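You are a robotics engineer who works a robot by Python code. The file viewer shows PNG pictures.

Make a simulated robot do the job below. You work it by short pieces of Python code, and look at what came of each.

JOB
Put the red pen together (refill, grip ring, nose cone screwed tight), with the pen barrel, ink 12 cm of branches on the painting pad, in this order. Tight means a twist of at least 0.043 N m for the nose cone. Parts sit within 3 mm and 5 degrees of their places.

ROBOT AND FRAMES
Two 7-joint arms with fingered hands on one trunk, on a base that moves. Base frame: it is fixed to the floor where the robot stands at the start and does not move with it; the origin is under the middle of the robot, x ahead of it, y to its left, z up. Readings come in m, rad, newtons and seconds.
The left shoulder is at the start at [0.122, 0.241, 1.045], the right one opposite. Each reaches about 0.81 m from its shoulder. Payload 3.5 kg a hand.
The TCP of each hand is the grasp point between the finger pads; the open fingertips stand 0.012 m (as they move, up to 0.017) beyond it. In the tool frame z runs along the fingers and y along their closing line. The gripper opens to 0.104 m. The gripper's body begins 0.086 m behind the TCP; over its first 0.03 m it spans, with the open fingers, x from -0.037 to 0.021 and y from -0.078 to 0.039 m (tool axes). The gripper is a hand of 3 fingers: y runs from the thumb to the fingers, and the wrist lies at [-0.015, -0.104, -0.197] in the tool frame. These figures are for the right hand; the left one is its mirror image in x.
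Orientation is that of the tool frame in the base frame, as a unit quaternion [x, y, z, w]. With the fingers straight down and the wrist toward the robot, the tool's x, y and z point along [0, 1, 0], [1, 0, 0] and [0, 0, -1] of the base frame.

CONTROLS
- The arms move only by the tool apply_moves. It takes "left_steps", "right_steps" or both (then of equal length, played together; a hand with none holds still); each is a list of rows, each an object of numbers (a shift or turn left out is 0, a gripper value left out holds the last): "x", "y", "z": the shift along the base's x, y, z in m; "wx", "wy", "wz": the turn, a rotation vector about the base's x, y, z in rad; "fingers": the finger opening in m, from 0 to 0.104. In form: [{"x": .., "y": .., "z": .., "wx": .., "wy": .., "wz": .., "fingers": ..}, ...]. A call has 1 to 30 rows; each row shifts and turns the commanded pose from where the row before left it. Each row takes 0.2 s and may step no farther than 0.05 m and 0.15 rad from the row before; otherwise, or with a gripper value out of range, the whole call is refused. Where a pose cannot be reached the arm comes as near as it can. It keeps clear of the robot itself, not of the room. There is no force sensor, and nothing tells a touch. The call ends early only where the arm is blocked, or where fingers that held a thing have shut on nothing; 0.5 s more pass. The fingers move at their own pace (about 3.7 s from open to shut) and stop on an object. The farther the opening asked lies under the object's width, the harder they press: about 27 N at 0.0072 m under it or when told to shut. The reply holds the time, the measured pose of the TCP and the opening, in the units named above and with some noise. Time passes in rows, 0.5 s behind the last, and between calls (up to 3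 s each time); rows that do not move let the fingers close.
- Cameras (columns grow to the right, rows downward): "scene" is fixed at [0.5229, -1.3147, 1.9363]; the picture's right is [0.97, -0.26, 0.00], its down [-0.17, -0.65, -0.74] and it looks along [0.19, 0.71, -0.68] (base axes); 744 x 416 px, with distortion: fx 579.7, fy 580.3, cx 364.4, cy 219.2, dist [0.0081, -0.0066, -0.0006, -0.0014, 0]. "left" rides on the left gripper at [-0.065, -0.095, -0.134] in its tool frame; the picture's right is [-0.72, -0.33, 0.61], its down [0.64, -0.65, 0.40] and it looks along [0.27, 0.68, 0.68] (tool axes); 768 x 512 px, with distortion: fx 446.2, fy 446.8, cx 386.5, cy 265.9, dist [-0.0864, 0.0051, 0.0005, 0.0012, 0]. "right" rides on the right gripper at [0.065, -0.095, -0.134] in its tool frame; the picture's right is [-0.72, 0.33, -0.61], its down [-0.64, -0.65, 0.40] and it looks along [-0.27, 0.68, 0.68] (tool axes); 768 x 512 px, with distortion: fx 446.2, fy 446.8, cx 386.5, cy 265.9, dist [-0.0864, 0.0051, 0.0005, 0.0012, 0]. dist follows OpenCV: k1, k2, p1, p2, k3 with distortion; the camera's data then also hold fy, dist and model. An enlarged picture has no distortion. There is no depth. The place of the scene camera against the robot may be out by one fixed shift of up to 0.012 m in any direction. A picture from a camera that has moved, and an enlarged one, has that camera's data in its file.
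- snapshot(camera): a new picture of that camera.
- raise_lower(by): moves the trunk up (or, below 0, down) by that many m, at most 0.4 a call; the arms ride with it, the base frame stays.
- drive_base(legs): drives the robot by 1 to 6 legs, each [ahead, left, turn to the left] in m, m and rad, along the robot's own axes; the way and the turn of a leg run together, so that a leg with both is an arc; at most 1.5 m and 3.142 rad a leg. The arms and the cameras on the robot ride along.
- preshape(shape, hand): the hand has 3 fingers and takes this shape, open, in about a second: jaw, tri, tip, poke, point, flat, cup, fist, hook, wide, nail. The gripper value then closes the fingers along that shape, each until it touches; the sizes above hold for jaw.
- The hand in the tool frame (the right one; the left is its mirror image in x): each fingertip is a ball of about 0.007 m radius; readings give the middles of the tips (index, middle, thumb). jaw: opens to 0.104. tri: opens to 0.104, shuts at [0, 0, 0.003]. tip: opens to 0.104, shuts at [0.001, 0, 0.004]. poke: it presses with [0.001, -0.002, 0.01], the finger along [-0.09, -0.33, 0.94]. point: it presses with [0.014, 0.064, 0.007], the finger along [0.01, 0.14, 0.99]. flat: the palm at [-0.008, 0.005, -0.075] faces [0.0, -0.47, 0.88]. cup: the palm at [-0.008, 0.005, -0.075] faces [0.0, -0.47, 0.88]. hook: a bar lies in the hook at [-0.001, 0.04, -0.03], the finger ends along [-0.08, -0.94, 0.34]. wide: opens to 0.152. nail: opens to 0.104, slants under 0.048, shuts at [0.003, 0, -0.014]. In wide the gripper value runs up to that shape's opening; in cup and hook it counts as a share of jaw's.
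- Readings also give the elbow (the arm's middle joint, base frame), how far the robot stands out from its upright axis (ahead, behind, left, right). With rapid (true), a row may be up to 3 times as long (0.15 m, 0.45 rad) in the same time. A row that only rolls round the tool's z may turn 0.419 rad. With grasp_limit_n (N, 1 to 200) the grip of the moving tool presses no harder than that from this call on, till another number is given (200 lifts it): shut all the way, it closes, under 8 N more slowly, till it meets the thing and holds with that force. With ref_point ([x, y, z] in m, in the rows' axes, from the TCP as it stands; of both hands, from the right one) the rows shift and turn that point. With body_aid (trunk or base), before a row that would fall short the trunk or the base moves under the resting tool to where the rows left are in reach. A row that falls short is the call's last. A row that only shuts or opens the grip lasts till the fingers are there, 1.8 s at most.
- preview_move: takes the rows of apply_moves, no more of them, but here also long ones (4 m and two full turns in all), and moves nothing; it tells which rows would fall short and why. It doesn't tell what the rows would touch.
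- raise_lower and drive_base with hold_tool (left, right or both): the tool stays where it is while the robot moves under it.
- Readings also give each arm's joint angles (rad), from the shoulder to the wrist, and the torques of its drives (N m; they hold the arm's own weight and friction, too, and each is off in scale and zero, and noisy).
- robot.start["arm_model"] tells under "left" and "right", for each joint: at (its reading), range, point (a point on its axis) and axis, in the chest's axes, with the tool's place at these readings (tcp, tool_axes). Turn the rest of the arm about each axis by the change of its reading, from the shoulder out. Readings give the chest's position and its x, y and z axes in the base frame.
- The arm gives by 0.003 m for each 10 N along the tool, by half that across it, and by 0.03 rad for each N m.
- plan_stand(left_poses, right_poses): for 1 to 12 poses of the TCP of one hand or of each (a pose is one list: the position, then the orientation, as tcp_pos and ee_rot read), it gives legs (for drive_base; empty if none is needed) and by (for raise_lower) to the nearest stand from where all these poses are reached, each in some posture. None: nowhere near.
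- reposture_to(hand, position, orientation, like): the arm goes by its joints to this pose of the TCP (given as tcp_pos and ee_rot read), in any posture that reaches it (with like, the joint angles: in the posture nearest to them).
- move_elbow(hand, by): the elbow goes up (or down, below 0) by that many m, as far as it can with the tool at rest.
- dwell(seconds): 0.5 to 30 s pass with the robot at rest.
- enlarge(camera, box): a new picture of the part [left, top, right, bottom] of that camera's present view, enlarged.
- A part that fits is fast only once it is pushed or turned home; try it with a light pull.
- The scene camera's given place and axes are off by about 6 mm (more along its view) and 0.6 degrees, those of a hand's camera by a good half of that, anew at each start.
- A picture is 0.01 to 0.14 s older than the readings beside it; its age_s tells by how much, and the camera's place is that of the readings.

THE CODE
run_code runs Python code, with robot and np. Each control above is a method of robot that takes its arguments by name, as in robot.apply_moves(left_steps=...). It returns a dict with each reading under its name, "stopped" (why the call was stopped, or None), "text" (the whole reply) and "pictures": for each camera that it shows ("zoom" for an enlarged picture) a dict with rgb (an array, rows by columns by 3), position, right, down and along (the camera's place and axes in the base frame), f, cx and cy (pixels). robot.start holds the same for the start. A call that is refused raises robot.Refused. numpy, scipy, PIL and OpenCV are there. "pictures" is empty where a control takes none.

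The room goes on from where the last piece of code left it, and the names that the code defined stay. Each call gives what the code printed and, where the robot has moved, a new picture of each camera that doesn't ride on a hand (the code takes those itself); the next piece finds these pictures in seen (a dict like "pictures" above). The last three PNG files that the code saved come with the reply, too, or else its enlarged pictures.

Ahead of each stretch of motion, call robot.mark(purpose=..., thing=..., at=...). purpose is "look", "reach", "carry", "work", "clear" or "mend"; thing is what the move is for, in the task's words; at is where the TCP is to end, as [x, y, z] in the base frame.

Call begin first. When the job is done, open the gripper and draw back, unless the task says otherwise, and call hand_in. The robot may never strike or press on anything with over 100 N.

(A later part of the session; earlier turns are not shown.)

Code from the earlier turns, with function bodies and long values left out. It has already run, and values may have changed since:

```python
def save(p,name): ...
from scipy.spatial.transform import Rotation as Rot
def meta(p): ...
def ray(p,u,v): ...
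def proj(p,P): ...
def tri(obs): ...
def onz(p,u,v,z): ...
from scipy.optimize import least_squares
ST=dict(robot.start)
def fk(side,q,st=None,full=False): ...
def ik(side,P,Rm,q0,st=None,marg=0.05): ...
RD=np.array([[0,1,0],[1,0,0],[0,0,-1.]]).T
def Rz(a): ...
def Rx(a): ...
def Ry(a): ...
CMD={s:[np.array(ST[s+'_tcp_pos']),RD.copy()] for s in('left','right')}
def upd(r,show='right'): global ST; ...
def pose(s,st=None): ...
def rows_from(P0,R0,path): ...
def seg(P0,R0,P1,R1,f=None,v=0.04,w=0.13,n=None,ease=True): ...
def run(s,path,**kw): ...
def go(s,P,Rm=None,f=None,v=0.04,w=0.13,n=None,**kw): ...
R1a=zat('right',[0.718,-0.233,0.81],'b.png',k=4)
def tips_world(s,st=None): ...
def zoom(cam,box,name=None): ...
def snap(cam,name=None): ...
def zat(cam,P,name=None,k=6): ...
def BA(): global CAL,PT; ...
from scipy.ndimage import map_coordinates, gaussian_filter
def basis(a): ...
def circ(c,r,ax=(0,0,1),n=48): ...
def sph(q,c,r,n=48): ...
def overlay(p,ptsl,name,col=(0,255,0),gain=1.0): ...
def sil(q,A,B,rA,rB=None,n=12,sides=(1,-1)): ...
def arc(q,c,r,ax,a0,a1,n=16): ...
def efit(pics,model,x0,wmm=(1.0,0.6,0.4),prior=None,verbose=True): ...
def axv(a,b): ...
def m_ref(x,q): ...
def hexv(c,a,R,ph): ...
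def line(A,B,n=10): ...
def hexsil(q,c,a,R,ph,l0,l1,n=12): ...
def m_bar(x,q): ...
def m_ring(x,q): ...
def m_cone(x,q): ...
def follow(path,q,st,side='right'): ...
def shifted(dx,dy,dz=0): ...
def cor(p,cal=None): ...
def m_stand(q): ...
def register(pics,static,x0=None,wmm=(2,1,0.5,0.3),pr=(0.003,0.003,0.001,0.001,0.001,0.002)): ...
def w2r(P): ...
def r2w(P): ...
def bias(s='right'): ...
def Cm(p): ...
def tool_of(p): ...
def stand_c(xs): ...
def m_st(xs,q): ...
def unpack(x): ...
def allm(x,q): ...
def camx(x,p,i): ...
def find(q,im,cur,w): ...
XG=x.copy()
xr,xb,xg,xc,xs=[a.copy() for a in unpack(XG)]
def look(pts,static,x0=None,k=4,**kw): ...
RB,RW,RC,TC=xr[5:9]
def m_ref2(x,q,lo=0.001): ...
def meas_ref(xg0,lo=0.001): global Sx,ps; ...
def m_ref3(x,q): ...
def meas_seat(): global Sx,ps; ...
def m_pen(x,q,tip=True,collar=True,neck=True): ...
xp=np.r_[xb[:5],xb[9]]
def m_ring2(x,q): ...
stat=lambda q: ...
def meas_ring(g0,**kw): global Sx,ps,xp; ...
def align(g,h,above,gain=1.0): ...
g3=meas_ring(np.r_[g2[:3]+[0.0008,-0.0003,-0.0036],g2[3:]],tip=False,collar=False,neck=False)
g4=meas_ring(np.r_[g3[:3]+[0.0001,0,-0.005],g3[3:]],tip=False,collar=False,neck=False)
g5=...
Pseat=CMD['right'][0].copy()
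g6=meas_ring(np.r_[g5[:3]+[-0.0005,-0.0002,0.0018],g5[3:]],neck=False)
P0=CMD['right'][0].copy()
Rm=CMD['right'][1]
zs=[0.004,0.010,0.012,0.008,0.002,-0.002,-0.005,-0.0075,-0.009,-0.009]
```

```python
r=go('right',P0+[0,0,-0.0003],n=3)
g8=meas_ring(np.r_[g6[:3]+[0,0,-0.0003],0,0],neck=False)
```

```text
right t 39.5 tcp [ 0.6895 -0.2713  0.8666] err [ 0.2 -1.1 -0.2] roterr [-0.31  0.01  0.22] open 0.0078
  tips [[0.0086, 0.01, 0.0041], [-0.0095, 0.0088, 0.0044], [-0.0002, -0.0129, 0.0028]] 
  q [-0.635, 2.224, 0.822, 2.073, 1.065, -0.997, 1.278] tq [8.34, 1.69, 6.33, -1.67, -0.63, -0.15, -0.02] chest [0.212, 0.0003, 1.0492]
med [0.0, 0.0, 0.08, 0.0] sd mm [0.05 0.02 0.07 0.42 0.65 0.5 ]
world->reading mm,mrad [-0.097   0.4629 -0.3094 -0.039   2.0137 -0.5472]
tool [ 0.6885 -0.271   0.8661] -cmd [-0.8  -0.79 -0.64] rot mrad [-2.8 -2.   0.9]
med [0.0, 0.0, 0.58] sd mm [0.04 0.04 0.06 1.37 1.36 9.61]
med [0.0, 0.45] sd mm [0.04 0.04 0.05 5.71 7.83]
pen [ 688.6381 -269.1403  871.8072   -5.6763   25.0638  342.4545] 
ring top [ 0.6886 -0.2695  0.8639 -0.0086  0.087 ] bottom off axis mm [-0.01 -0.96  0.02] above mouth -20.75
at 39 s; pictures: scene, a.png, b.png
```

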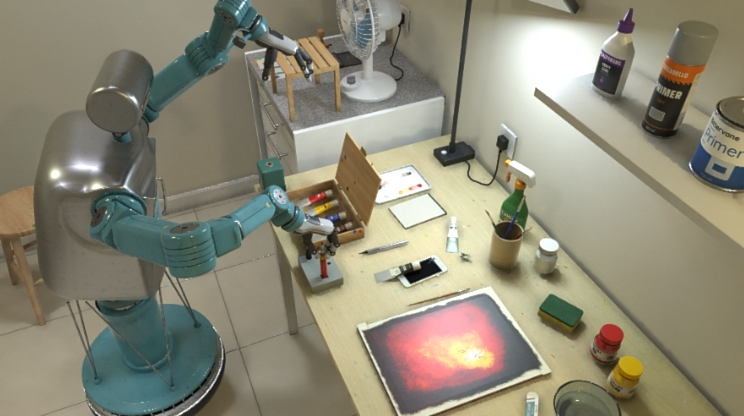

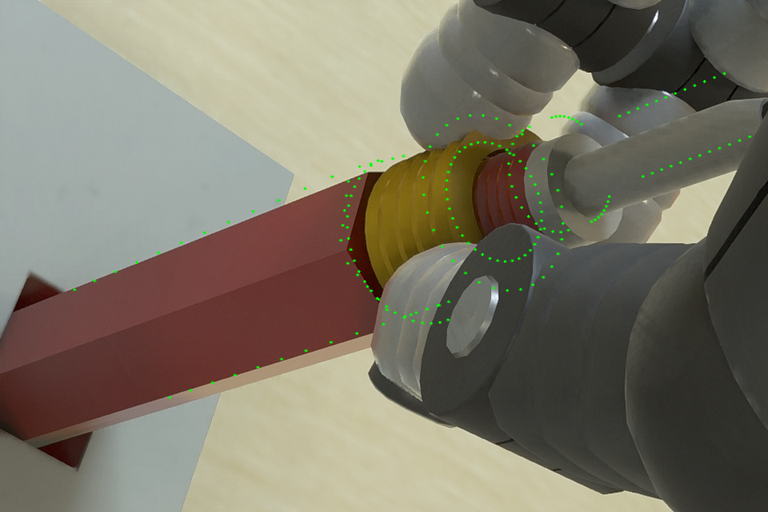

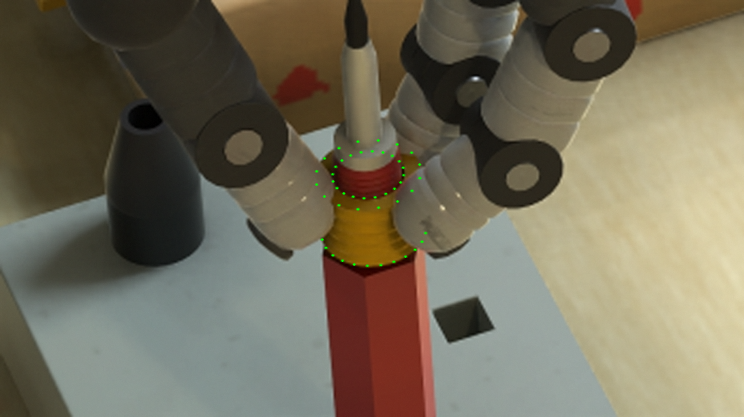

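```python
xp=np.r_[xb[:5],xb[9]]
robot.mark(purpose='clear',thing='grip ring',at=[0.688,-0.268,0.93])
Rm=CMD['right'][1]; Pa=P0+[0,0,-0.0035]
r=run('right',[(Pa,Rm,None),(Pa,Rm,0.03),(Pa+[0,0,0.015],Rm,0.032),(Pa+[0,0,0.042],Rm,0.032),(Pa+[0,0.003,0.066],Rm,0.032)])
Rc=Rz(35)@Ry(-2.5)@RD
Pc=np.array([xc[0],xc[1],0.78+0.0092])-Rc@np.array([0,-0.0003,0.0037])
robot.mark(purpose='reach',thing='nose cone',at=[float(a) for a in Pc])
P1=CMD['right'][0].copy(); P2=Pc+[0.0008,0.0008,0.04]
rv=Rot.from_matrix(Rc@Rm.T).as_rotvec()
path=[(P1+(P2-P1)*[a,a,b],Rot.from_rotvec(rv*c).as_matrix()@Rm,None) for a,b,c in[(.15,0,.12),(.42,.05,.3),(.7,.2,.5),(.88,.45,.7),(.97,.75,.88),(1,1,1)]]
r=run('right',path)
ps=look([xc[:3]-[0,0,.01],stand_c(xs)[0],stand_c(xs)[1],stand_c(xs)[2]],stat)
snap('right','a.png'); Sx=zat('scene',[0.68,-0.25,0.84],'b.png')
print(Pc)
xp=efit([Sx],lambda x,q:m_pen(x,q),xp,wmm=(1.5,1,.5),prior=[1,.001,1e-5,1,.01,.02]); print(xp*1000)
print(efit([Sx],m_ring2,np.r_[xp[:3]-[0,0,.009],0,0],wmm=(1.4,1,.6),prior=[1,1e-5,1,1e-4,1e-4]))
```

```text
right t 41.9 tcp [ 0.6881 -0.2689  0.9299] err [-1.2 -1.7  0.3] roterr [-0.23 -0.06  0.31] open 0.0312
  tips [[0.0091, 0.023, 0.0041], [-0.0089, 0.0227, 0.0043], [-0.0001, -0.0244, 0.0033]] 
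  q [-0.49, 2.238, 0.864, 2.039, 1.276, -1.058, 1.141] tq [8.12, 2.69, 6.48, -2.33, -0.62, -0.11, -0.13] chest [0.2121, 0.0002, 1.0492]
right t 43.9 tcp [ 0.6617 -0.1925  0.8318] err [ 0.  -1.1 -1.1] roterr [-0.24 -0.12 -0.03] open 0.0312
  tips [[0.0091, 0.023, 0.0041], [-0.0089, 0.0227, 0.0043], [-0.0001, -0.0244, 0.0033]] 
  q [-0.77, 2.204, 0.862, 2.065, 1.257, -0.585, 0.686] tq [8.2, 1.23, 6.6, -1.11, -0.37, 0.11, -0.09] chest [0.2117, 0.0004, 1.0499]
med [0.0, 0.0, 0.0, 0.0] sd mm [0.13 0.05 0.16 1.04 0.65 0.59]
world->reading mm,mrad [-0.7664  0.4539  1.7125 -8.9384 21.2037 -1.9297]
tool [ 0.6601 -0.1921  0.8296] -cmd [-1.57 -0.74 -3.31] rot mrad [  3.8 -22.6   0.7]
[ 0.6609 -0.1922  0.7929]
med [0.54] sd mm [ 0.03  0.07  0.01  1.64  9.37 11.43]
[ 688.1224 -271.156   871.9874    8.4936   65.8374  195.2612]
med [1.11] sd mm [0.05 0.01 0.07 0.1  0.1 ]
[ 0.6883 -0.2712  0.863   0.      0.    ]
at 44 s; pictures: scene, a.png, b.png
```

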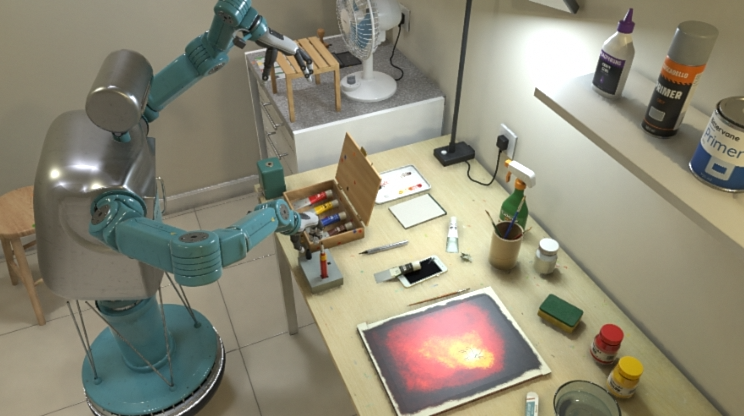

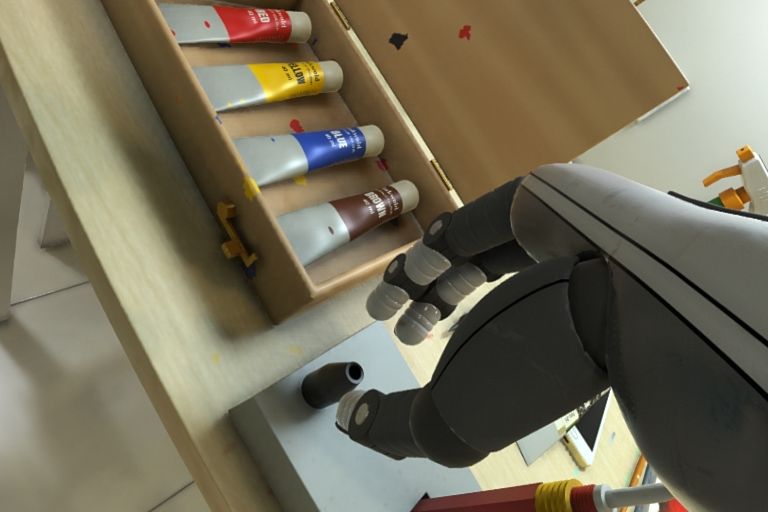

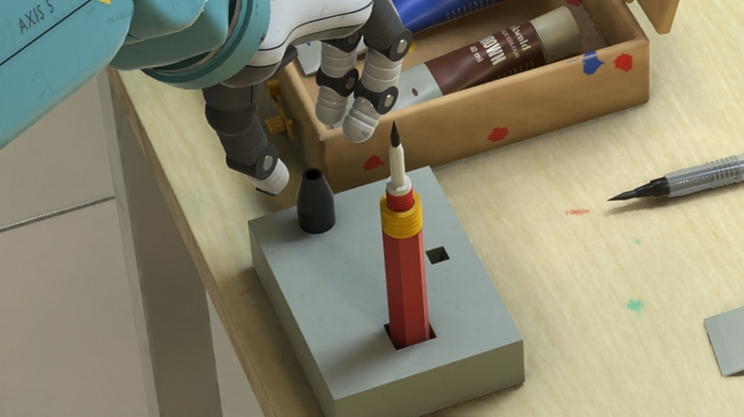

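```python
def efit(pics,model,x0,wmm=(1.0,0.6,0.4),prior=None,verbose=True):
    x=np.array(x0,float); qs=[cor(p) for p in pics]
    ims=[gaussian_filter(np.sqrt(p['rgb'].astype(float)+4),(0.8,0.8,0)) for p in pics]
    for w in wmm:
        T=[find(q,im,model(x,q),w) for q,im in zip(qs,ims)]
        def f(x,split=False):
            r=[(((proj(q,np.vstack(model(x,q)))-t)*N).sum(1)*wt*sc/np.hypot(max(0.06,w*0.15),0.3*sc))[wt>0] for q,(t,N,wt,sc) in zip(qs,T)]
            if split: return r
            r=[np.sign(e)*np.sqrt(np.log1p(e*e)) for e in r]
            if prior is not None: r.append((x-np.array(x0))/np.array(prior))
            return np.concatenate(r)
        s_=least_squares(f,x,x_scale=1e-3,max_nfev=30); x=s_.x
    if verbose: print('fit',[(len(r),round(float(np.median(abs(r))),2)) for r in f(x,True) if len(r)])
    return x
ps=look([xc[:3]-[0,0,.01],stand_c(xs)[0],stand_c(xs)[1]],stat)
overlay(ps[0],stat(cor(ps[0])),'a.png',gain=1.4)
```

```text
fit [(133, 0.35), (82, 0.2), (95, 0.31)]
world->reading mm,mrad [-1.4717  0.0564  0.322  -1.222   1.4456 -1.2867]
tool [ 0.6607 -0.1918  0.8311] -cmd [-1.04 -0.41 -1.78] rot mrad [-4.  -2.9  0.1]
at 44 s; pictures: a.png
```

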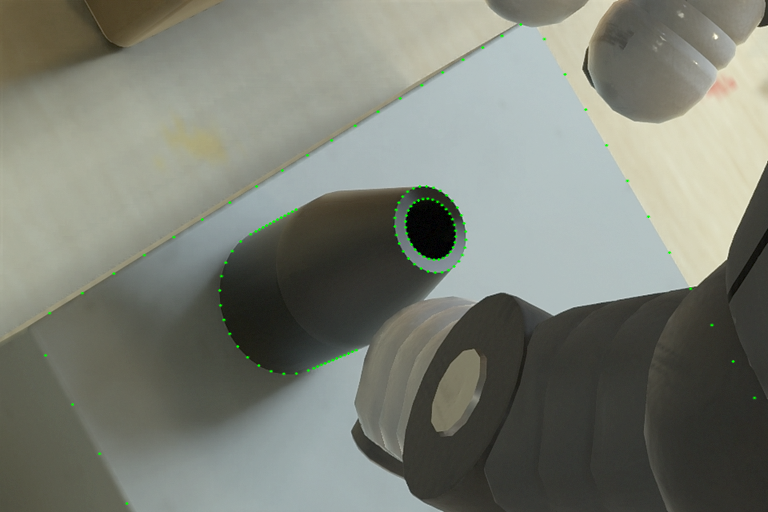

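```python
q=cor(ps[0])
for h in(0.010,0.012,0.014): print(h,proj(q,arc(q,np.r_[xc[:2],0.78+h],xc[5],[0,0,1],0,1,2))[0])
Pg=Pc+[0.0008,0.0007,0.0008]
r=run('right',seg(*CMD['right'],Pg,Rc,0.025,n=4)+[(Pg,Rc,0.0)]*2,grasp_limit_n=7)
ps=look([xc[:3]-[0,0,.015],stand_c(xs)[0],stand_c(xs)[1]],lambda q:m_st(xs,q))
def m_cone2(x,q,top=True):
    c=x[:3];a=axv(x[3],x[4]);H=xc[6]
    out=[circ(c,xc[4],a,32),arc(q,c-a*H,xc[5],a,-85,85,24)]+sil(q,c-a*(H-0.001),c-a*(H-0.010),xc[5],n=6)
    if top: out.append(circ(c,xc[3],a,32))
    return out
Sx=zat('scene',[0.665,-0.2,0.80],'b.png',k=8)
c0=efit([ps[0],Sx],m_cone2,np.r_[xc[:3],0,0],wmm=(1.4,1,.5,.3),prior=[1,1,1,.05,.05]); print(c0)
overlay(ps[0],m_cone2(c0,cor(ps[0])),'a.png',gain=1.5)
P,Rm=tool_of(ps[0]); print(P+np.array(ST['right_fingertips'])@Rm.T)
```

```text
0.01 [271.5042 304.7515]
0.012 [280.9577 300.2154]
0.014 [290.5392 295.6179]
right t 46.4 tcp [ 0.662  -0.193   0.7937] err [ 0.3 -1.5 -0. ] roterr [-0.09 -0.33 -0.19] open 0.0087
  tips [[0.0078, 0.0128, 0.0044], [-0.0086, 0.0123, 0.0043], [0.0007, -0.0117, 0.0034]] 
  q [-0.874, 2.218, 0.853, 2.044, 1.093, -0.538, 0.787] tq [7.89, 0.93, 6.43, -1.15, -0.43, 0.16, -0.02] chest [0.2117, 0.0003, 1.0499]
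fit [(13, 0.04), (12, 0.12), (7, 0.04)]
world->reading mm,mrad [ 1.1389  0.186  -2.0386 -0.0553  0.1478  0.0673]
tool [ 0.6597 -0.1926  0.7959] -cmd [-2.03 -1.13  2.18] rot mrad [-3.1 -3.4 -3.6]
fit [(43, 1.42), (73, 0.68)]
[ 0.6621 -0.1911  0.8104  0.0082  0.0097]
[[ 0.6659 -0.1788  0.792 ]
 [ 0.6748 -0.1926  0.7922]
 [ 0.6498 -0.1986  0.792 ]]
at 46 s; pictures: scene, b.png, a.png
```

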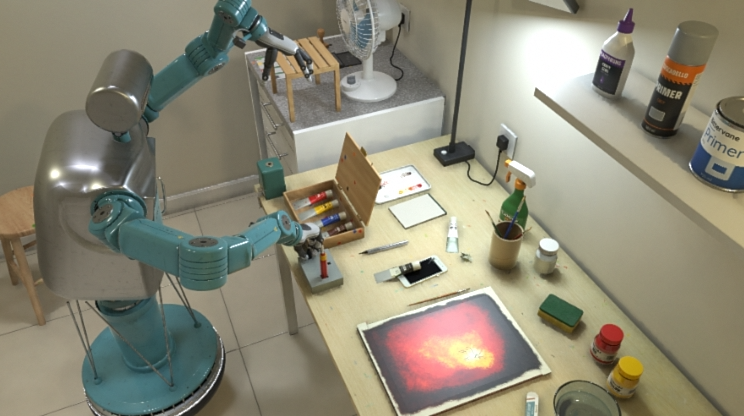

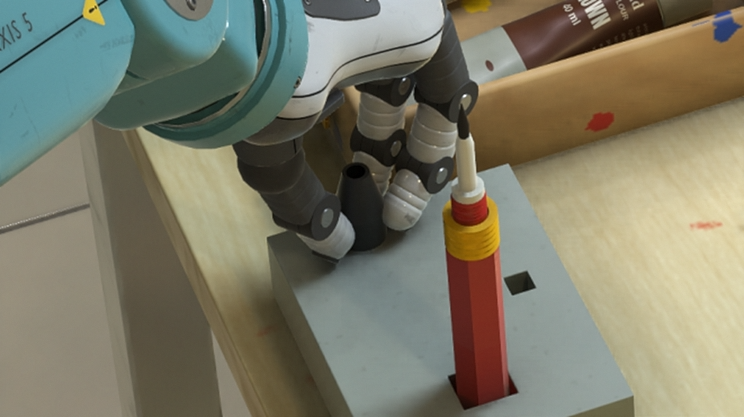

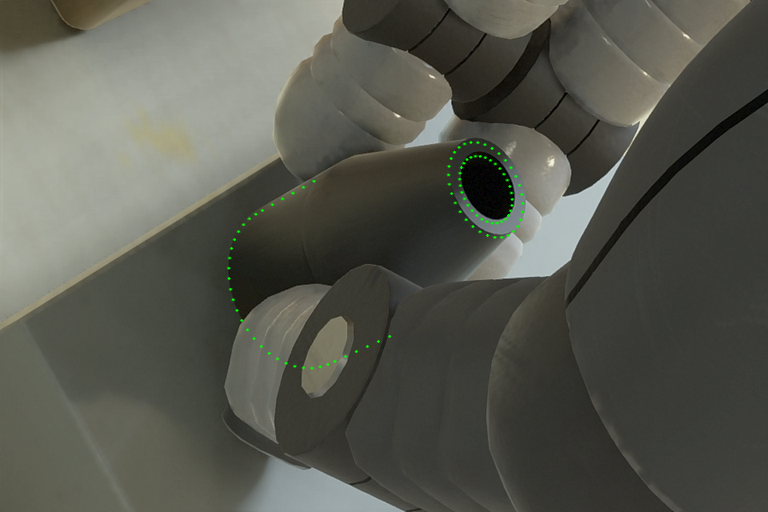

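```python
robot.mark(purpose='carry',thing='nose cone',at=[0.688,-0.2707,0.884])
P0=CMD['right'][0].copy(); D=np.array([0.688-0.6617,-0.2707+0.1917,0.138])
path=[(P0+D*[a,a,b],Rc,None) for a,b in [(0,.04),(0,.15),(.04,.36),(.14,.6),(.3,.82),(.52,.98),(.76,1.03),(.93,1.02),(1,1)]]
r=run('right',path)
xp=np.r_[xb[:5],xb[9]]
def m_pen2(x,q,tip=True,collar=True,neck=True):
    xx=np.r_[x[:5],xb[5:9],x[5]]; a=axv(x[3],x[4]); c=x[:3]+a*TC
    out=hexsil(q,x[:3]-a*xb[7],a,xb[8],x[5],0.008,0.06,n=20)
    if neck: out+=sil(q,x[:3]-a*0.0015,x[:3]-a*0.006,xb[6],n=6)
    if collar: out+=[arc(q,c,RC,a,90,135,8),arc(q,c,RC,a,225,270,8),arc(q,c-a*TC,RC,a,-90,90)]
    if tip: out+=sil(q,c+a*0.008,c+a*0.019,RW)
    return out
sock=[onz(cor(R1a),u,v,0.78)+XG[24:27]*[1,1,0] for u,v in[(277,289),(252,341),(303,366)]]
def meas_cone(g0,top=True,**kw):
    global ps,Sx,xp
    cs=stand_c(xs)
    ps=look([g0[:3]-[0,0,0.032],xb[:3]-[0,0,0.045],cs[0],cs[1],cs[3]],lambda q:m_st(xs,q)+m_pen2(xp,q,**kw))
    Sx=zat('scene',[0.69,-0.268,0.875])
    xp=efit(ps[:2]+[Sx],lambda x,q:m_pen2(x,q,**kw),xp,wmm=(1.5,1,.5,.3),prior=[.01,.01,.0003,.03,.03,.05])
    g=efit([ps[0],Sx],lambda x,q:m_cone2(x,q,top),g0,wmm=(2,1.2,.6,.3),prior=[1,1,1,.05,.05])
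    a=axv(*xp[3:5]); bot=g[:3]-axv(*g[3:5])*xc[6]; d=bot-xp[:3]; d2=g[:3]-xp[:3]
    print('pen',xp*1000,'\ncone top',g,'bottom off axis mm',((d-a*(d@a))*1000).round(2),'top off',((d2-a*(d2@a))*1000).round(2),'above mouth',round(d@a*1000,2))
    overlay(ps[0],m_cone2(g,cor(ps[0]),top)+m_pen2(xp,cor(ps[0]),**kw)+m_st(xs,None),'a.png',gain=1.4)
    Z=zat('scene',g[:3]-[0,0,0.025],k=14); overlay(Z,[c[::2] for c in m_cone2(g,cor(Z),top)],'b.png')
    return g
c1=meas_cone(np.r_[0.688,-0.2707,0.9475,0,0])
```

```text
right t 48.6 tcp [ 0.6866 -0.2713  0.933 ] err [-1.4 -0.8  1.3] roterr [-0.03 -0.23 -0.18] open 0.0088
  tips [[0.0094, 0.012, 0.0039], [-0.0086, 0.0123, 0.0043], [-0.0013, -0.0121, 0.0023]] 
  q [-0.567, 2.059, 0.929, 1.854, 1.829, -0.805, 0.066] tq [7.38, 2.86, 6.86, -1.54, -0.18, 0.23, -0.13] chest [0.2119, 0.0003, 1.0494]
fit [(86, 0.31), (127, 0.53), (22, 0.62), (25, 0.63), (69, 1.56)]
world->reading mm,mrad [-0.1093 -0.8496  0.1656 -1.0705  1.1909  0.7781]
tool [ 0.6857 -0.2711  0.9318] -cmd [-2.25 -0.61  0.12] rot mrad [-2.1 -4.2 -3.6]
fit [(80, 0.24), (108, 0.13), (105, 0.61)]
fit [(82, 0.29), (70, 0.67)]
pen [ 688.1718 -270.7349  871.9726   -1.8256   -0.5079  182.7761] 
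cone top [ 0.6869 -0.2698  0.948   0.0078  0.0149] bottom off axis mm [-1.43  0.48 -0.  ] top off [-1.14  0.94 -0.  ] above mouth 46.1
at 49 s; pictures: scene, a.png, b.png
```

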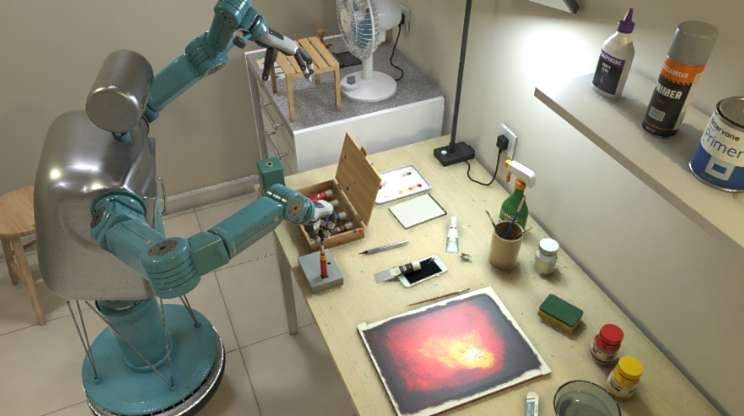

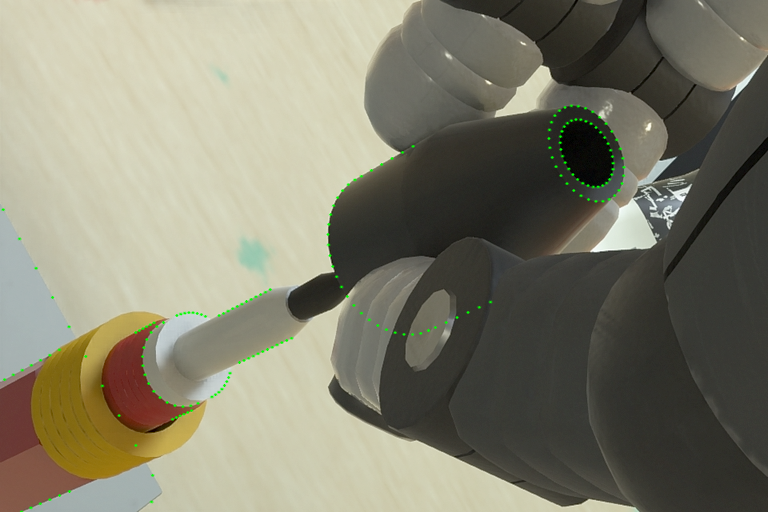

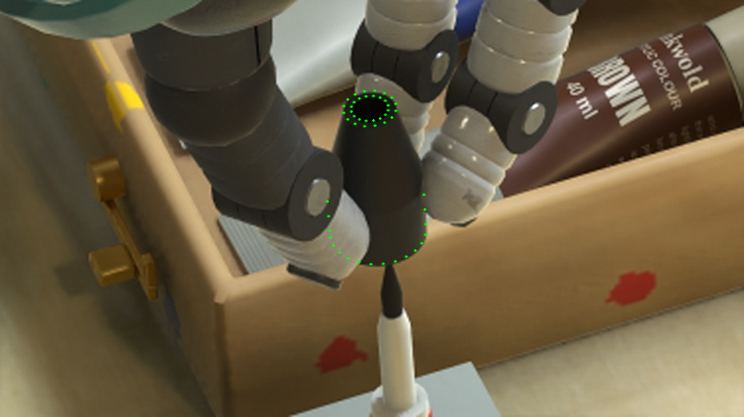

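```python
P,Rm,gp=align(c1,xc[6],0.029)
r=go('right',P,Rm,n=3)
c2=meas_cone(gp,tip=False)
```

```text
right t 49.7 tcp [ 0.6883 -0.2705  0.9145] err [-1.   0.7 -0.1] roterr [-0.1   0.16 -0.17] open 0.0088
  tips [[0.0094, 0.012, 0.0039], [-0.0086, 0.0123, 0.0043], [-0.0008, -0.0133, 0.0032]] 
  q [-0.602, 2.051, 0.911, 1.861, 1.81, -0.75, 0.063] tq [7.95, 2.54, 6.85, -1.73, -0.22, 0.17, -0.09] chest [0.212, 0.0004, 1.0494]
fit [(75, 0.32), (102, 0.21), (20, 0.56), (24, 0.28), (68, 0.06)]
world->reading mm,mrad [-0.9479 -0.2747  0.3677  0.685   1.5824  0.1529]
tool [ 0.688  -0.2713  0.9141] -cmd [-1.32 -0.14 -0.44] rot mrad [-1.3  2.8 -4.8]
fit [(64, 0.16), (83, 0.16), (81, 0.54)]
fit [(82, 0.21), (65, 1.57)]
pen [ 688.1668 -270.742   871.9986   -1.9484   -0.5556  181.2746] 
cone top [ 0.6891 -0.2703  0.9304  0.004  -0.0017] bottom off axis mm [0.82 0.49 0.  ] top off [1.   0.46 0.  ] above mouth 28.45
at 50 s; pictures: scene, a.png, b.png
```

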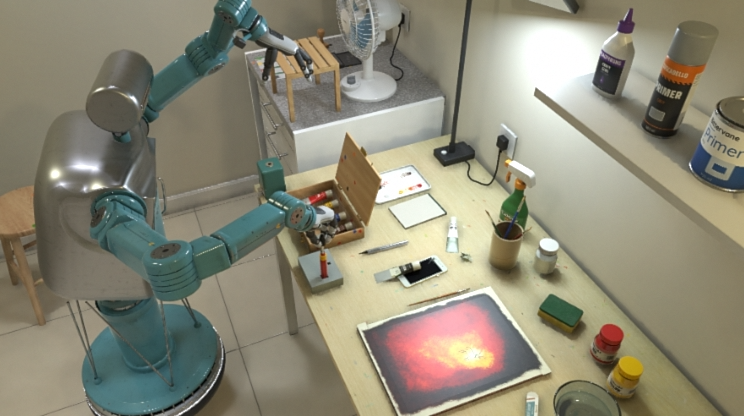

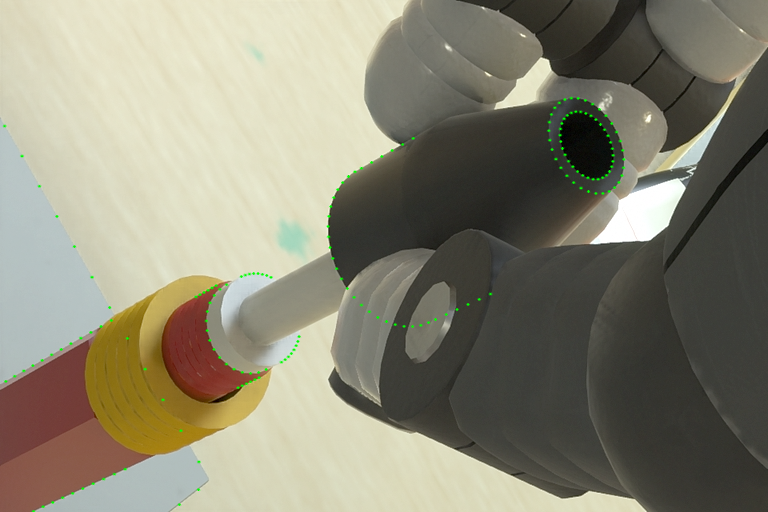

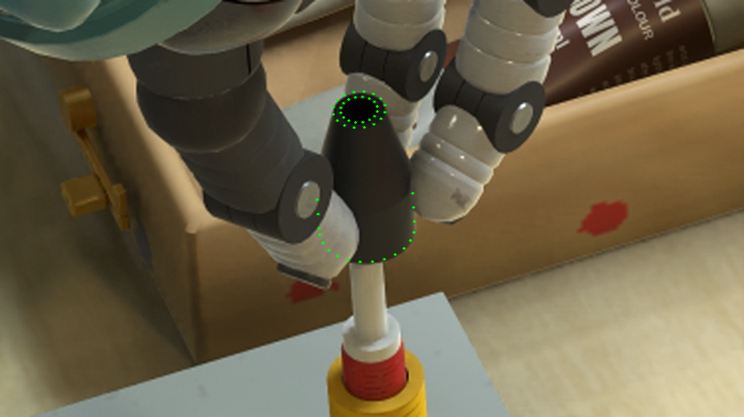

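```python
P0=CMD['right'][0].copy(); Rm=CMD['right'][1]; d=np.array([-0.0008,-0.0004,-0.009])
r=run('right',[(P0+d*[1,1,.15],Rm,None),(P0+d*[1,1,.6],Rm,None),(P0+d,Rm,None)])
c3=meas_cone(np.r_[c2[:3]+d,c2[3:]],tip=False)
```

```text
right t 50.6 tcp [ 0.6885 -0.2728  0.9062] err [-0.  -1.2  0.6] roterr [-0.2   0.21 -0.17] open 0.009
  tips [[0.0095, 0.0128, 0.0043], [-0.0086, 0.0123, 0.0043], [-0.0002, -0.0122, 0.0031]] 
  q [-0.613, 2.046, 0.899, 1.868, 1.794, -0.731, 0.066] tq [7.6, 2.34, 6.63, -1.15, -0.2, 0.35, -0.1] chest [0.2119, 0.0003, 1.0494]
fit [(80, 0.31), (99, 0.3), (20, 0.5), (23, 0.33), (61, 0.29)]
world->reading mm,mrad [-1.6747 -0.6716 -0.4487  0.6426  1.2098 -0.2436]
tool [ 0.6872 -0.2725  0.9061] -cmd [-1.35 -0.88  0.46] rot mrad [-2.2  2.4 -4.4]
fit [(60, 0.5), (82, 0.59), (80, 0.66)]
fit [(82, 0.19), (64, 1.36)]
pen [ 688.1775 -270.7576  871.9918   -3.11      3.3325  115.0555] 
cone top [ 0.6884 -0.2715  0.9223  0.0068 -0.0025] bottom off axis mm [ 0.08 -0.69  0.  ] top off [ 0.38 -0.87  0.  ] above mouth 20.31
at 51 s; pictures: scene, a.png, b.png
```

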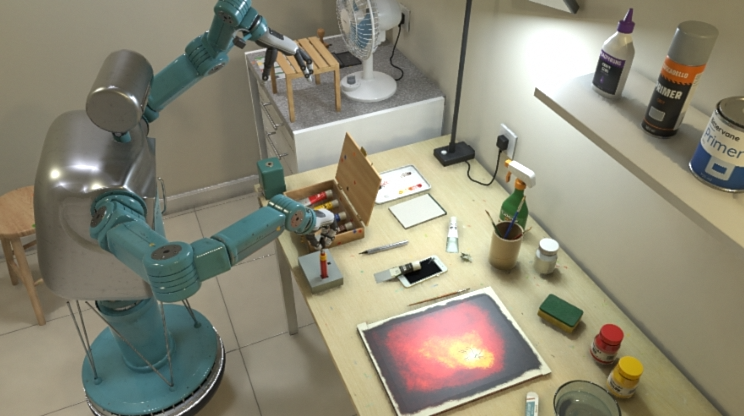

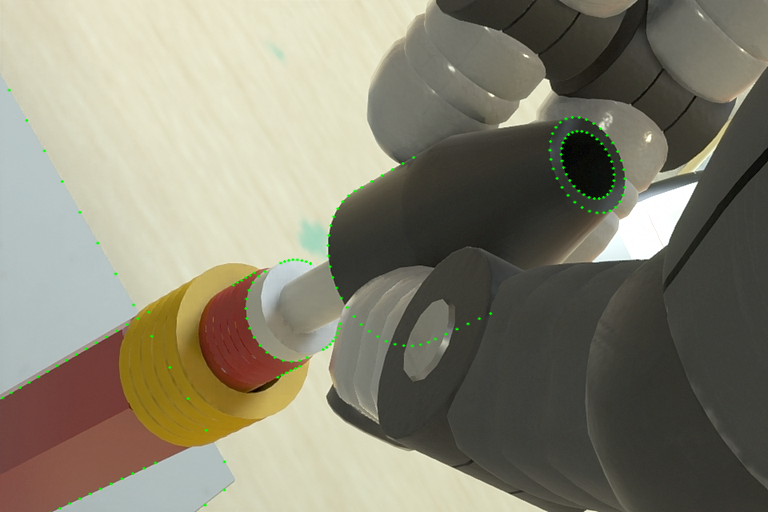

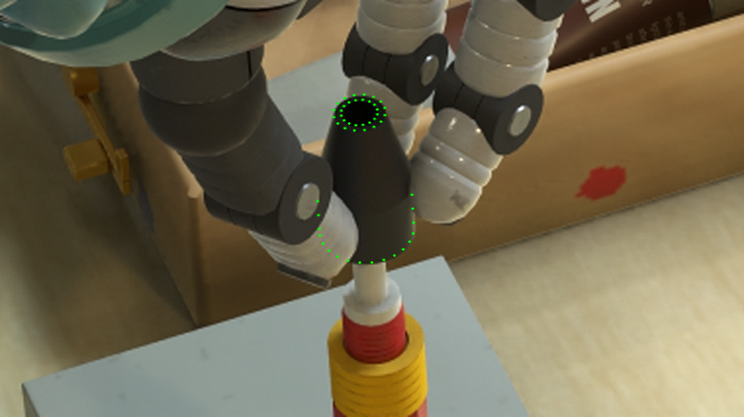

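```python
xp=np.r_[0.68817,-0.27074,0.872,-0.0019,-0.0005,0.18]
P0=CMD['right'][0].copy(); Rm=CMD['right'][1]; d=np.array([-0.0001,0.0005,-0.0025])
r=run('right',[(P0+d,Rm,None)])
c4=meas_cone(np.r_[c3[:3]+d,c3[3:]],tip=False)
```

```text
right t 51.1 tcp [ 0.688  -0.272   0.9039] err [-0.4 -0.9  0.8] roterr [-0.1   0.16 -0.17] open 0.009
  tips [[0.0095, 0.0128, 0.0043], [-0.0086, 0.0123, 0.0043], [-0.0002, -0.0122, 0.0031]] 
  q [-0.616, 2.046, 0.897, 1.869, 1.791, -0.726, 0.068] tq [7.43, 2.37, 7.12, -1.36, -0.2, 0.37, -0.06] chest [0.212, 0.0003, 1.0494]
fit [(80, 0.3), (97, 0.15), (20, 0.29), (23, 0.45), (60, 0.11)]
world->reading mm,mrad [-0.0293  0.017  -0.2654 -0.112   0.5449 -0.5205]
tool [ 0.6872 -0.2725  0.9039] -cmd [-1.26 -1.38  0.83] rot mrad [-1.9  2.4 -4.9]
fit [(61, 0.44), (77, 0.56), (73, 0.69)]
fit [(80, 0.16), (67, 1.82)]
pen [ 688.1844 -270.7536  871.9995   -3.3151    3.3802  114.7176] 
cone top [ 0.6883 -0.2715  0.9202  0.0058 -0.0031] bottom off axis mm [ 0.   -0.67  0.  ] top off [ 0.27 -0.87  0.  ] above mouth 18.26
at 51 s; pictures: scene, a.png, b.png
```

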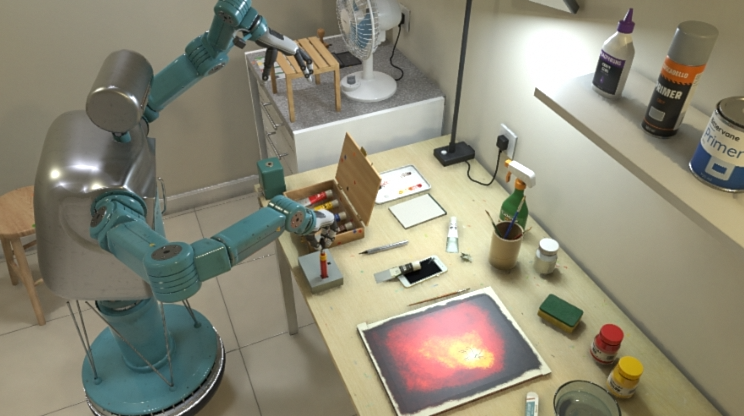

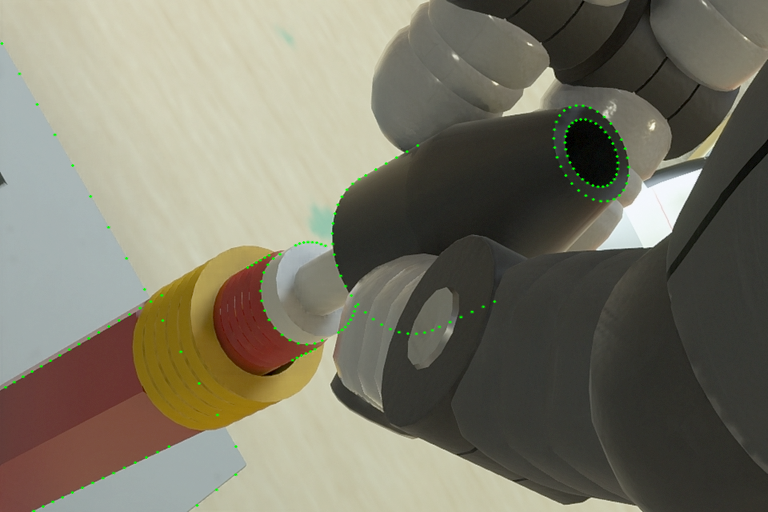

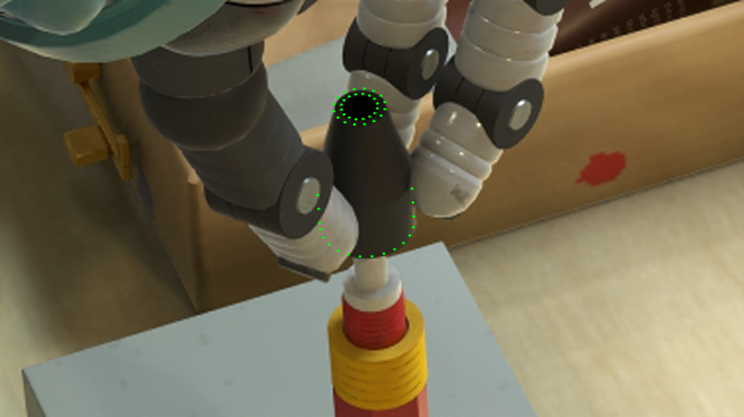

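```python
P0=CMD['right'][0].copy(); Rm=CMD['right'][1]; d=np.array([-0.00005,0.0006,-0.0015])
r=run('right',[(P0+d,Rm,None)])
c5=meas_cone(np.r_[c4[:3]+d,c4[3:]],tip=False)
```

```text
right t 51.7 tcp [ 0.6879 -0.2722  0.9019] err [-0.5 -1.7  0.3] roterr [-0.1   0.16 -0.17] open 0.009
  tips [[0.0095, 0.0128, 0.0043], [-0.0086, 0.0123, 0.0043], [-0.0002, -0.0122, 0.0031]] 
  q [-0.62, 2.049, 0.894, 1.871, 1.785, -0.717, 0.073] tq [7.25, 3.31, 6.75, -1.69, -0.24, 0.35, -0.07] chest [0.2119, 0.0003, 1.0494]
fit [(74, 0.56), (92, 0.68), (19, 0.35), (23, 0.36), (61, 1.32)]
world->reading mm,mrad [-0.3663 -0.4788 -0.527   0.5321  1.0722 -0.2787]
tool [ 0.6876 -0.2711  0.9015] -cmd [-0.72 -0.6  -0.09] rot mrad [-0.9  2.7 -4.9]
fit [(58, 0.56), (76, 0.57), (82, 0.79)]
fit [(81, 0.2), (64, 1.64)]
pen [ 688.1744 -270.7607  872.0186   -3.3054    3.7032  105.3863] 
cone top [ 0.6887 -0.2701  0.9178  0.0055 -0.0042] bottom off axis mm [ 0.46  0.73 -0.  ] top off [0.73 0.49 0.  ] above mouth 15.88
at 52 s; pictures: scene, a.png, b.png
```

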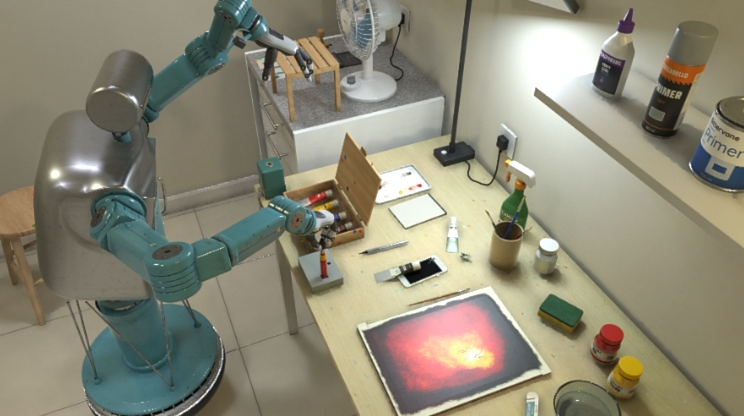

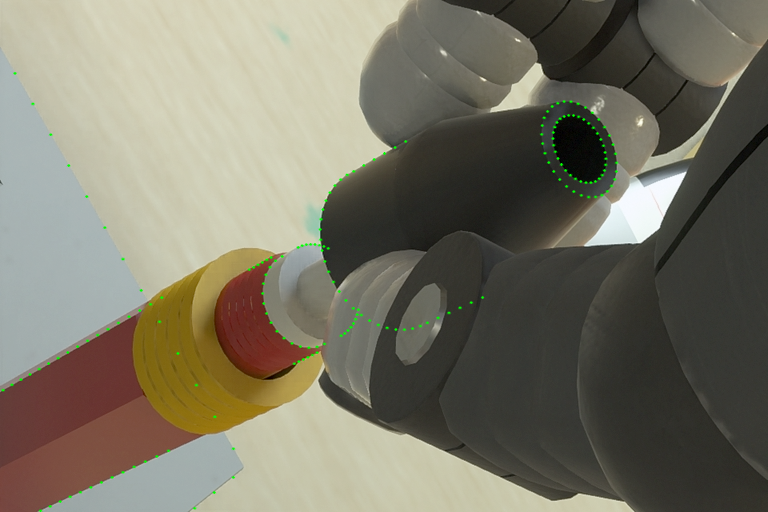

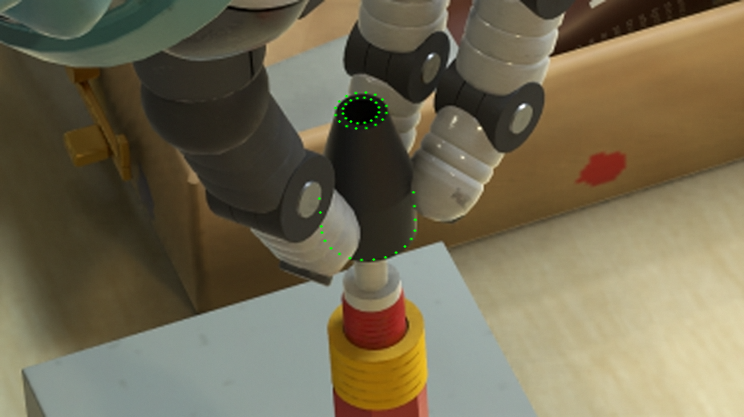

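```python
P0=CMD['right'][0].copy(); Rm=CMD['right'][1]; d=np.array([-0.00035,-0.00035,-0.005])
r=run('right',[(P0+d*[1,1,.2],Rm,None),(P0+d*[1,1,.6],Rm,None),(P0+d,Rm,None)])
xp[5]=0.18; xp[4]=0
c6=meas_cone(np.r_[c5[:3]+d,c5[3:]],tip=False,collar=False)
```

```text
right t 52.5 tcp [ 0.6866 -0.2706  0.8959] err [-1.4  0.2 -0.7] roterr [-0.1   0.16 -0.17] open 0.009
  tips [[0.0095, 0.0128, 0.0043], [-0.0086, 0.0123, 0.0043], [-0.0002, -0.0122, 0.0031]] 
  q [-0.627, 2.047, 0.885, 1.878, 1.772, -0.705, 0.08] tq [7.17, 2.6, 6.74, -1.19, -0.26, 0.36, -0.03] chest [0.2119, 0.0003, 1.0494]
fit [(54, 0.34), (64, 0.24), (20, 0.61), (23, 0.61), (57, 0.32)]
world->reading mm,mrad [-0.7796  0.6567 -0.4247 -1.953  -1.111  -1.2183]
tool [ 0.6867 -0.2713  0.8962] -cmd [-1.32 -0.48 -0.36] rot mrad [ 0.9  4.2 -3.7]
fit [(33, 0.71), (46, 0.71), (51, 1.23)]
fit [(81, 0.17), (66, 0.65)]
pen [ 687.9015 -270.8465  872.0186   -6.4988    2.8942  108.5305] 
cone top [ 0.6876 -0.2704  0.9128  0.0056 -0.0052] bottom off axis mm [-0.44  0.6  -0.  ] top off [-0.08  0.36 -0.  ] above mouth 10.84
at 53 s; pictures: scene, a.png, b.png
```

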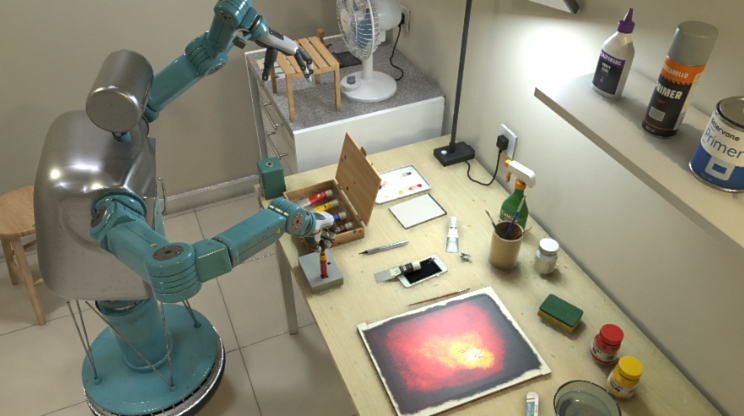

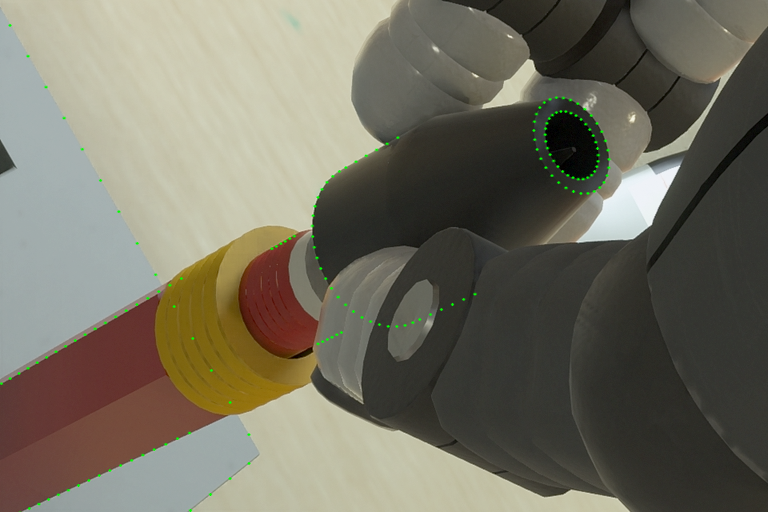

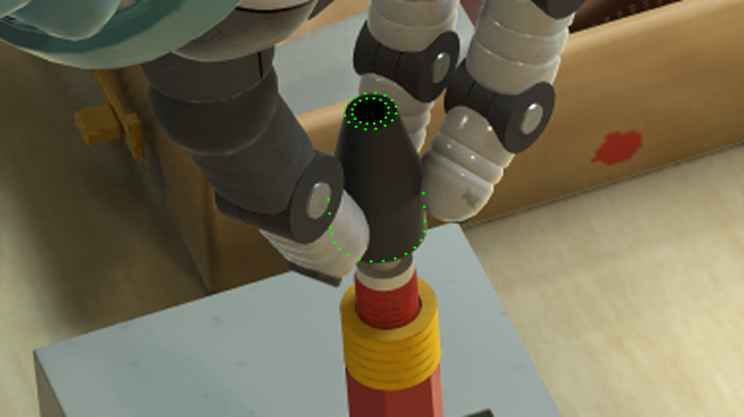

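```python
P0=CMD['right'][0].copy(); Rm=CMD['right'][1]; d=np.array([0.0002,-0.00015,-0.0125])
r=run('right',[(P0+d*[1,1,k],Rm,None) for k in(.25,.5,.7,.85,1)])
xp[5]=0.18; xp[4]=0
c7=meas_cone(np.r_[c6[:3]+d,c6[3:]],top=False,tip=False,collar=False,neck=False)
```

```text
right t 53.8 tcp [ 0.6875 -0.2717  0.8835] err [-0.7 -0.7 -0.6] roterr [-0.1   0.16 -0.17] open 0.0076
  tips [[0.0095, 0.0128, 0.0043], [-0.0089, 0.0117, 0.004], [0.0011, -0.0127, 0.004]] 
  q [-0.646, 2.047, 0.871, 1.881, 1.749, -0.674, 0.089] tq [7.54, 3.07, 7.01, -1.38, -0.21, 0.32, -0.03] chest [0.212, 0.0003, 1.0494]
fit [(35, 0.54), (37, 0.71), (18, 0.8), (22, 0.31), (34, 0.4)]
world->reading mm,mrad [-0.2431 -1.1174 -0.8812 -1.1378 -0.7219  0.3007]
tool [ 0.6869 -0.2711  0.8845] -cmd [-1.36 -0.09  0.38] rot mrad [-1.4  4.1 -3.6]
fit [(36, 0.14), (40, 0.17), (38, 0.51)]
fit [(46, 0.19), (51, 1.27)]
pen [ 687.9346 -270.2651  872.0187   -3.0371    5.1687  110.8654] 
cone top [ 0.6871 -0.2701  0.9004 -0.0215 -0.0179] bottom off axis mm [-0.19  0.68 -0.  ] top off [-0.75 -0.01 -0.  ] above mouth -1.57
at 54 s; pictures: scene, a.png, b.png
```

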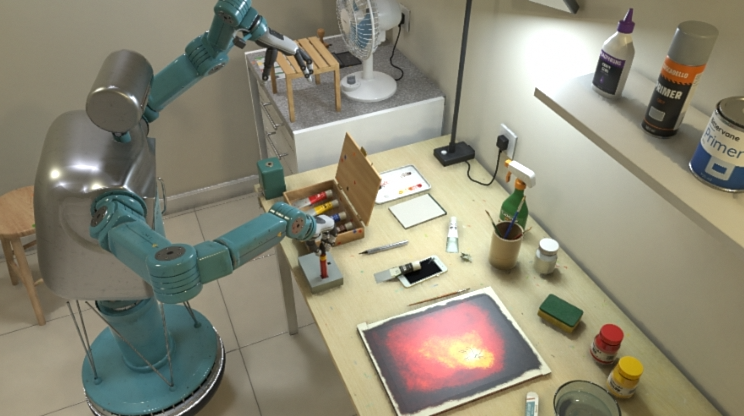

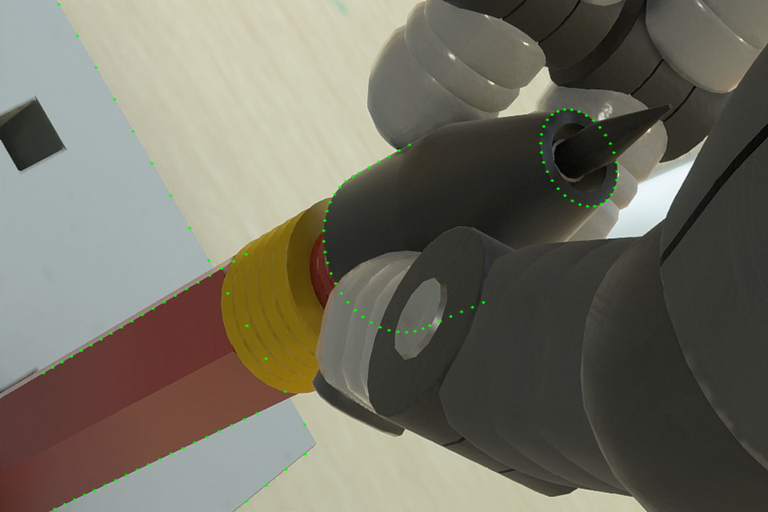

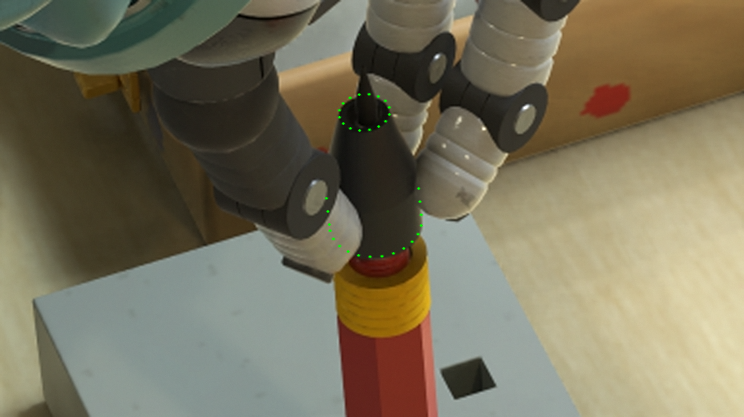

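```python
P0=CMD['right'][0].copy(); Rm=CMD['right'][1]; d=np.array([0.0,-0.0002,-0.004])
r=run('right',[(P0+d*[1,1,k],Rm,None) for k in(.5,1)])
xp[5]=0.18; xp[4]=0
c8=meas_cone(np.r_[c7[:3]+d*0.75,0,0],top=False,tip=False,collar=False,neck=False)
```

```text
right t 54.7 tcp [ 0.6883 -0.2722  0.8808] err [ 0.1 -1.   0.7] roterr [-0.05  0.   -0.17] open 0.0082
  tips [[0.0095, 0.0128, 0.0043], [-0.0089, 0.0117, 0.004], [0.0006, -0.0127, 0.0034]] 
  q [-0.653, 2.047, 0.866, 1.881, 1.744, -0.663, 0.089] tq [6.42, 2.95, 5.53, -1.12, -0.27, 0.06, -0.07] chest [0.2117, 0.0004, 1.0495]
fit [(57, 0.4), (59, 0.46), (18, 0.4), (23, 0.29), (47, 0.57)]
world->reading mm,mrad [ 0.1704 -0.268  -0.0213 -0.9784 -0.8372 -0.9902]
tool [ 0.6873 -0.2714  0.8811] -cmd [-0.93 -0.26  1.02] rot mrad [-0.6  2.6 -4.4]
fit [(40, 0.27), (40, 0.23), (39, 0.62)]
fit [(46, 0.19), (40, 1.92)]
pen [ 688.3761 -270.4027  872.0189   -3.0963    2.1044  109.0983] 
cone top [ 0.6882 -0.2701  0.8979  0.0012 -0.0001] bottom off axis mm [-0.2   0.32 -0.  ] top off [-0.07  0.25 -0.  ] above mouth -4.09
at 55 s; pictures: scene, a.png, b.png
```

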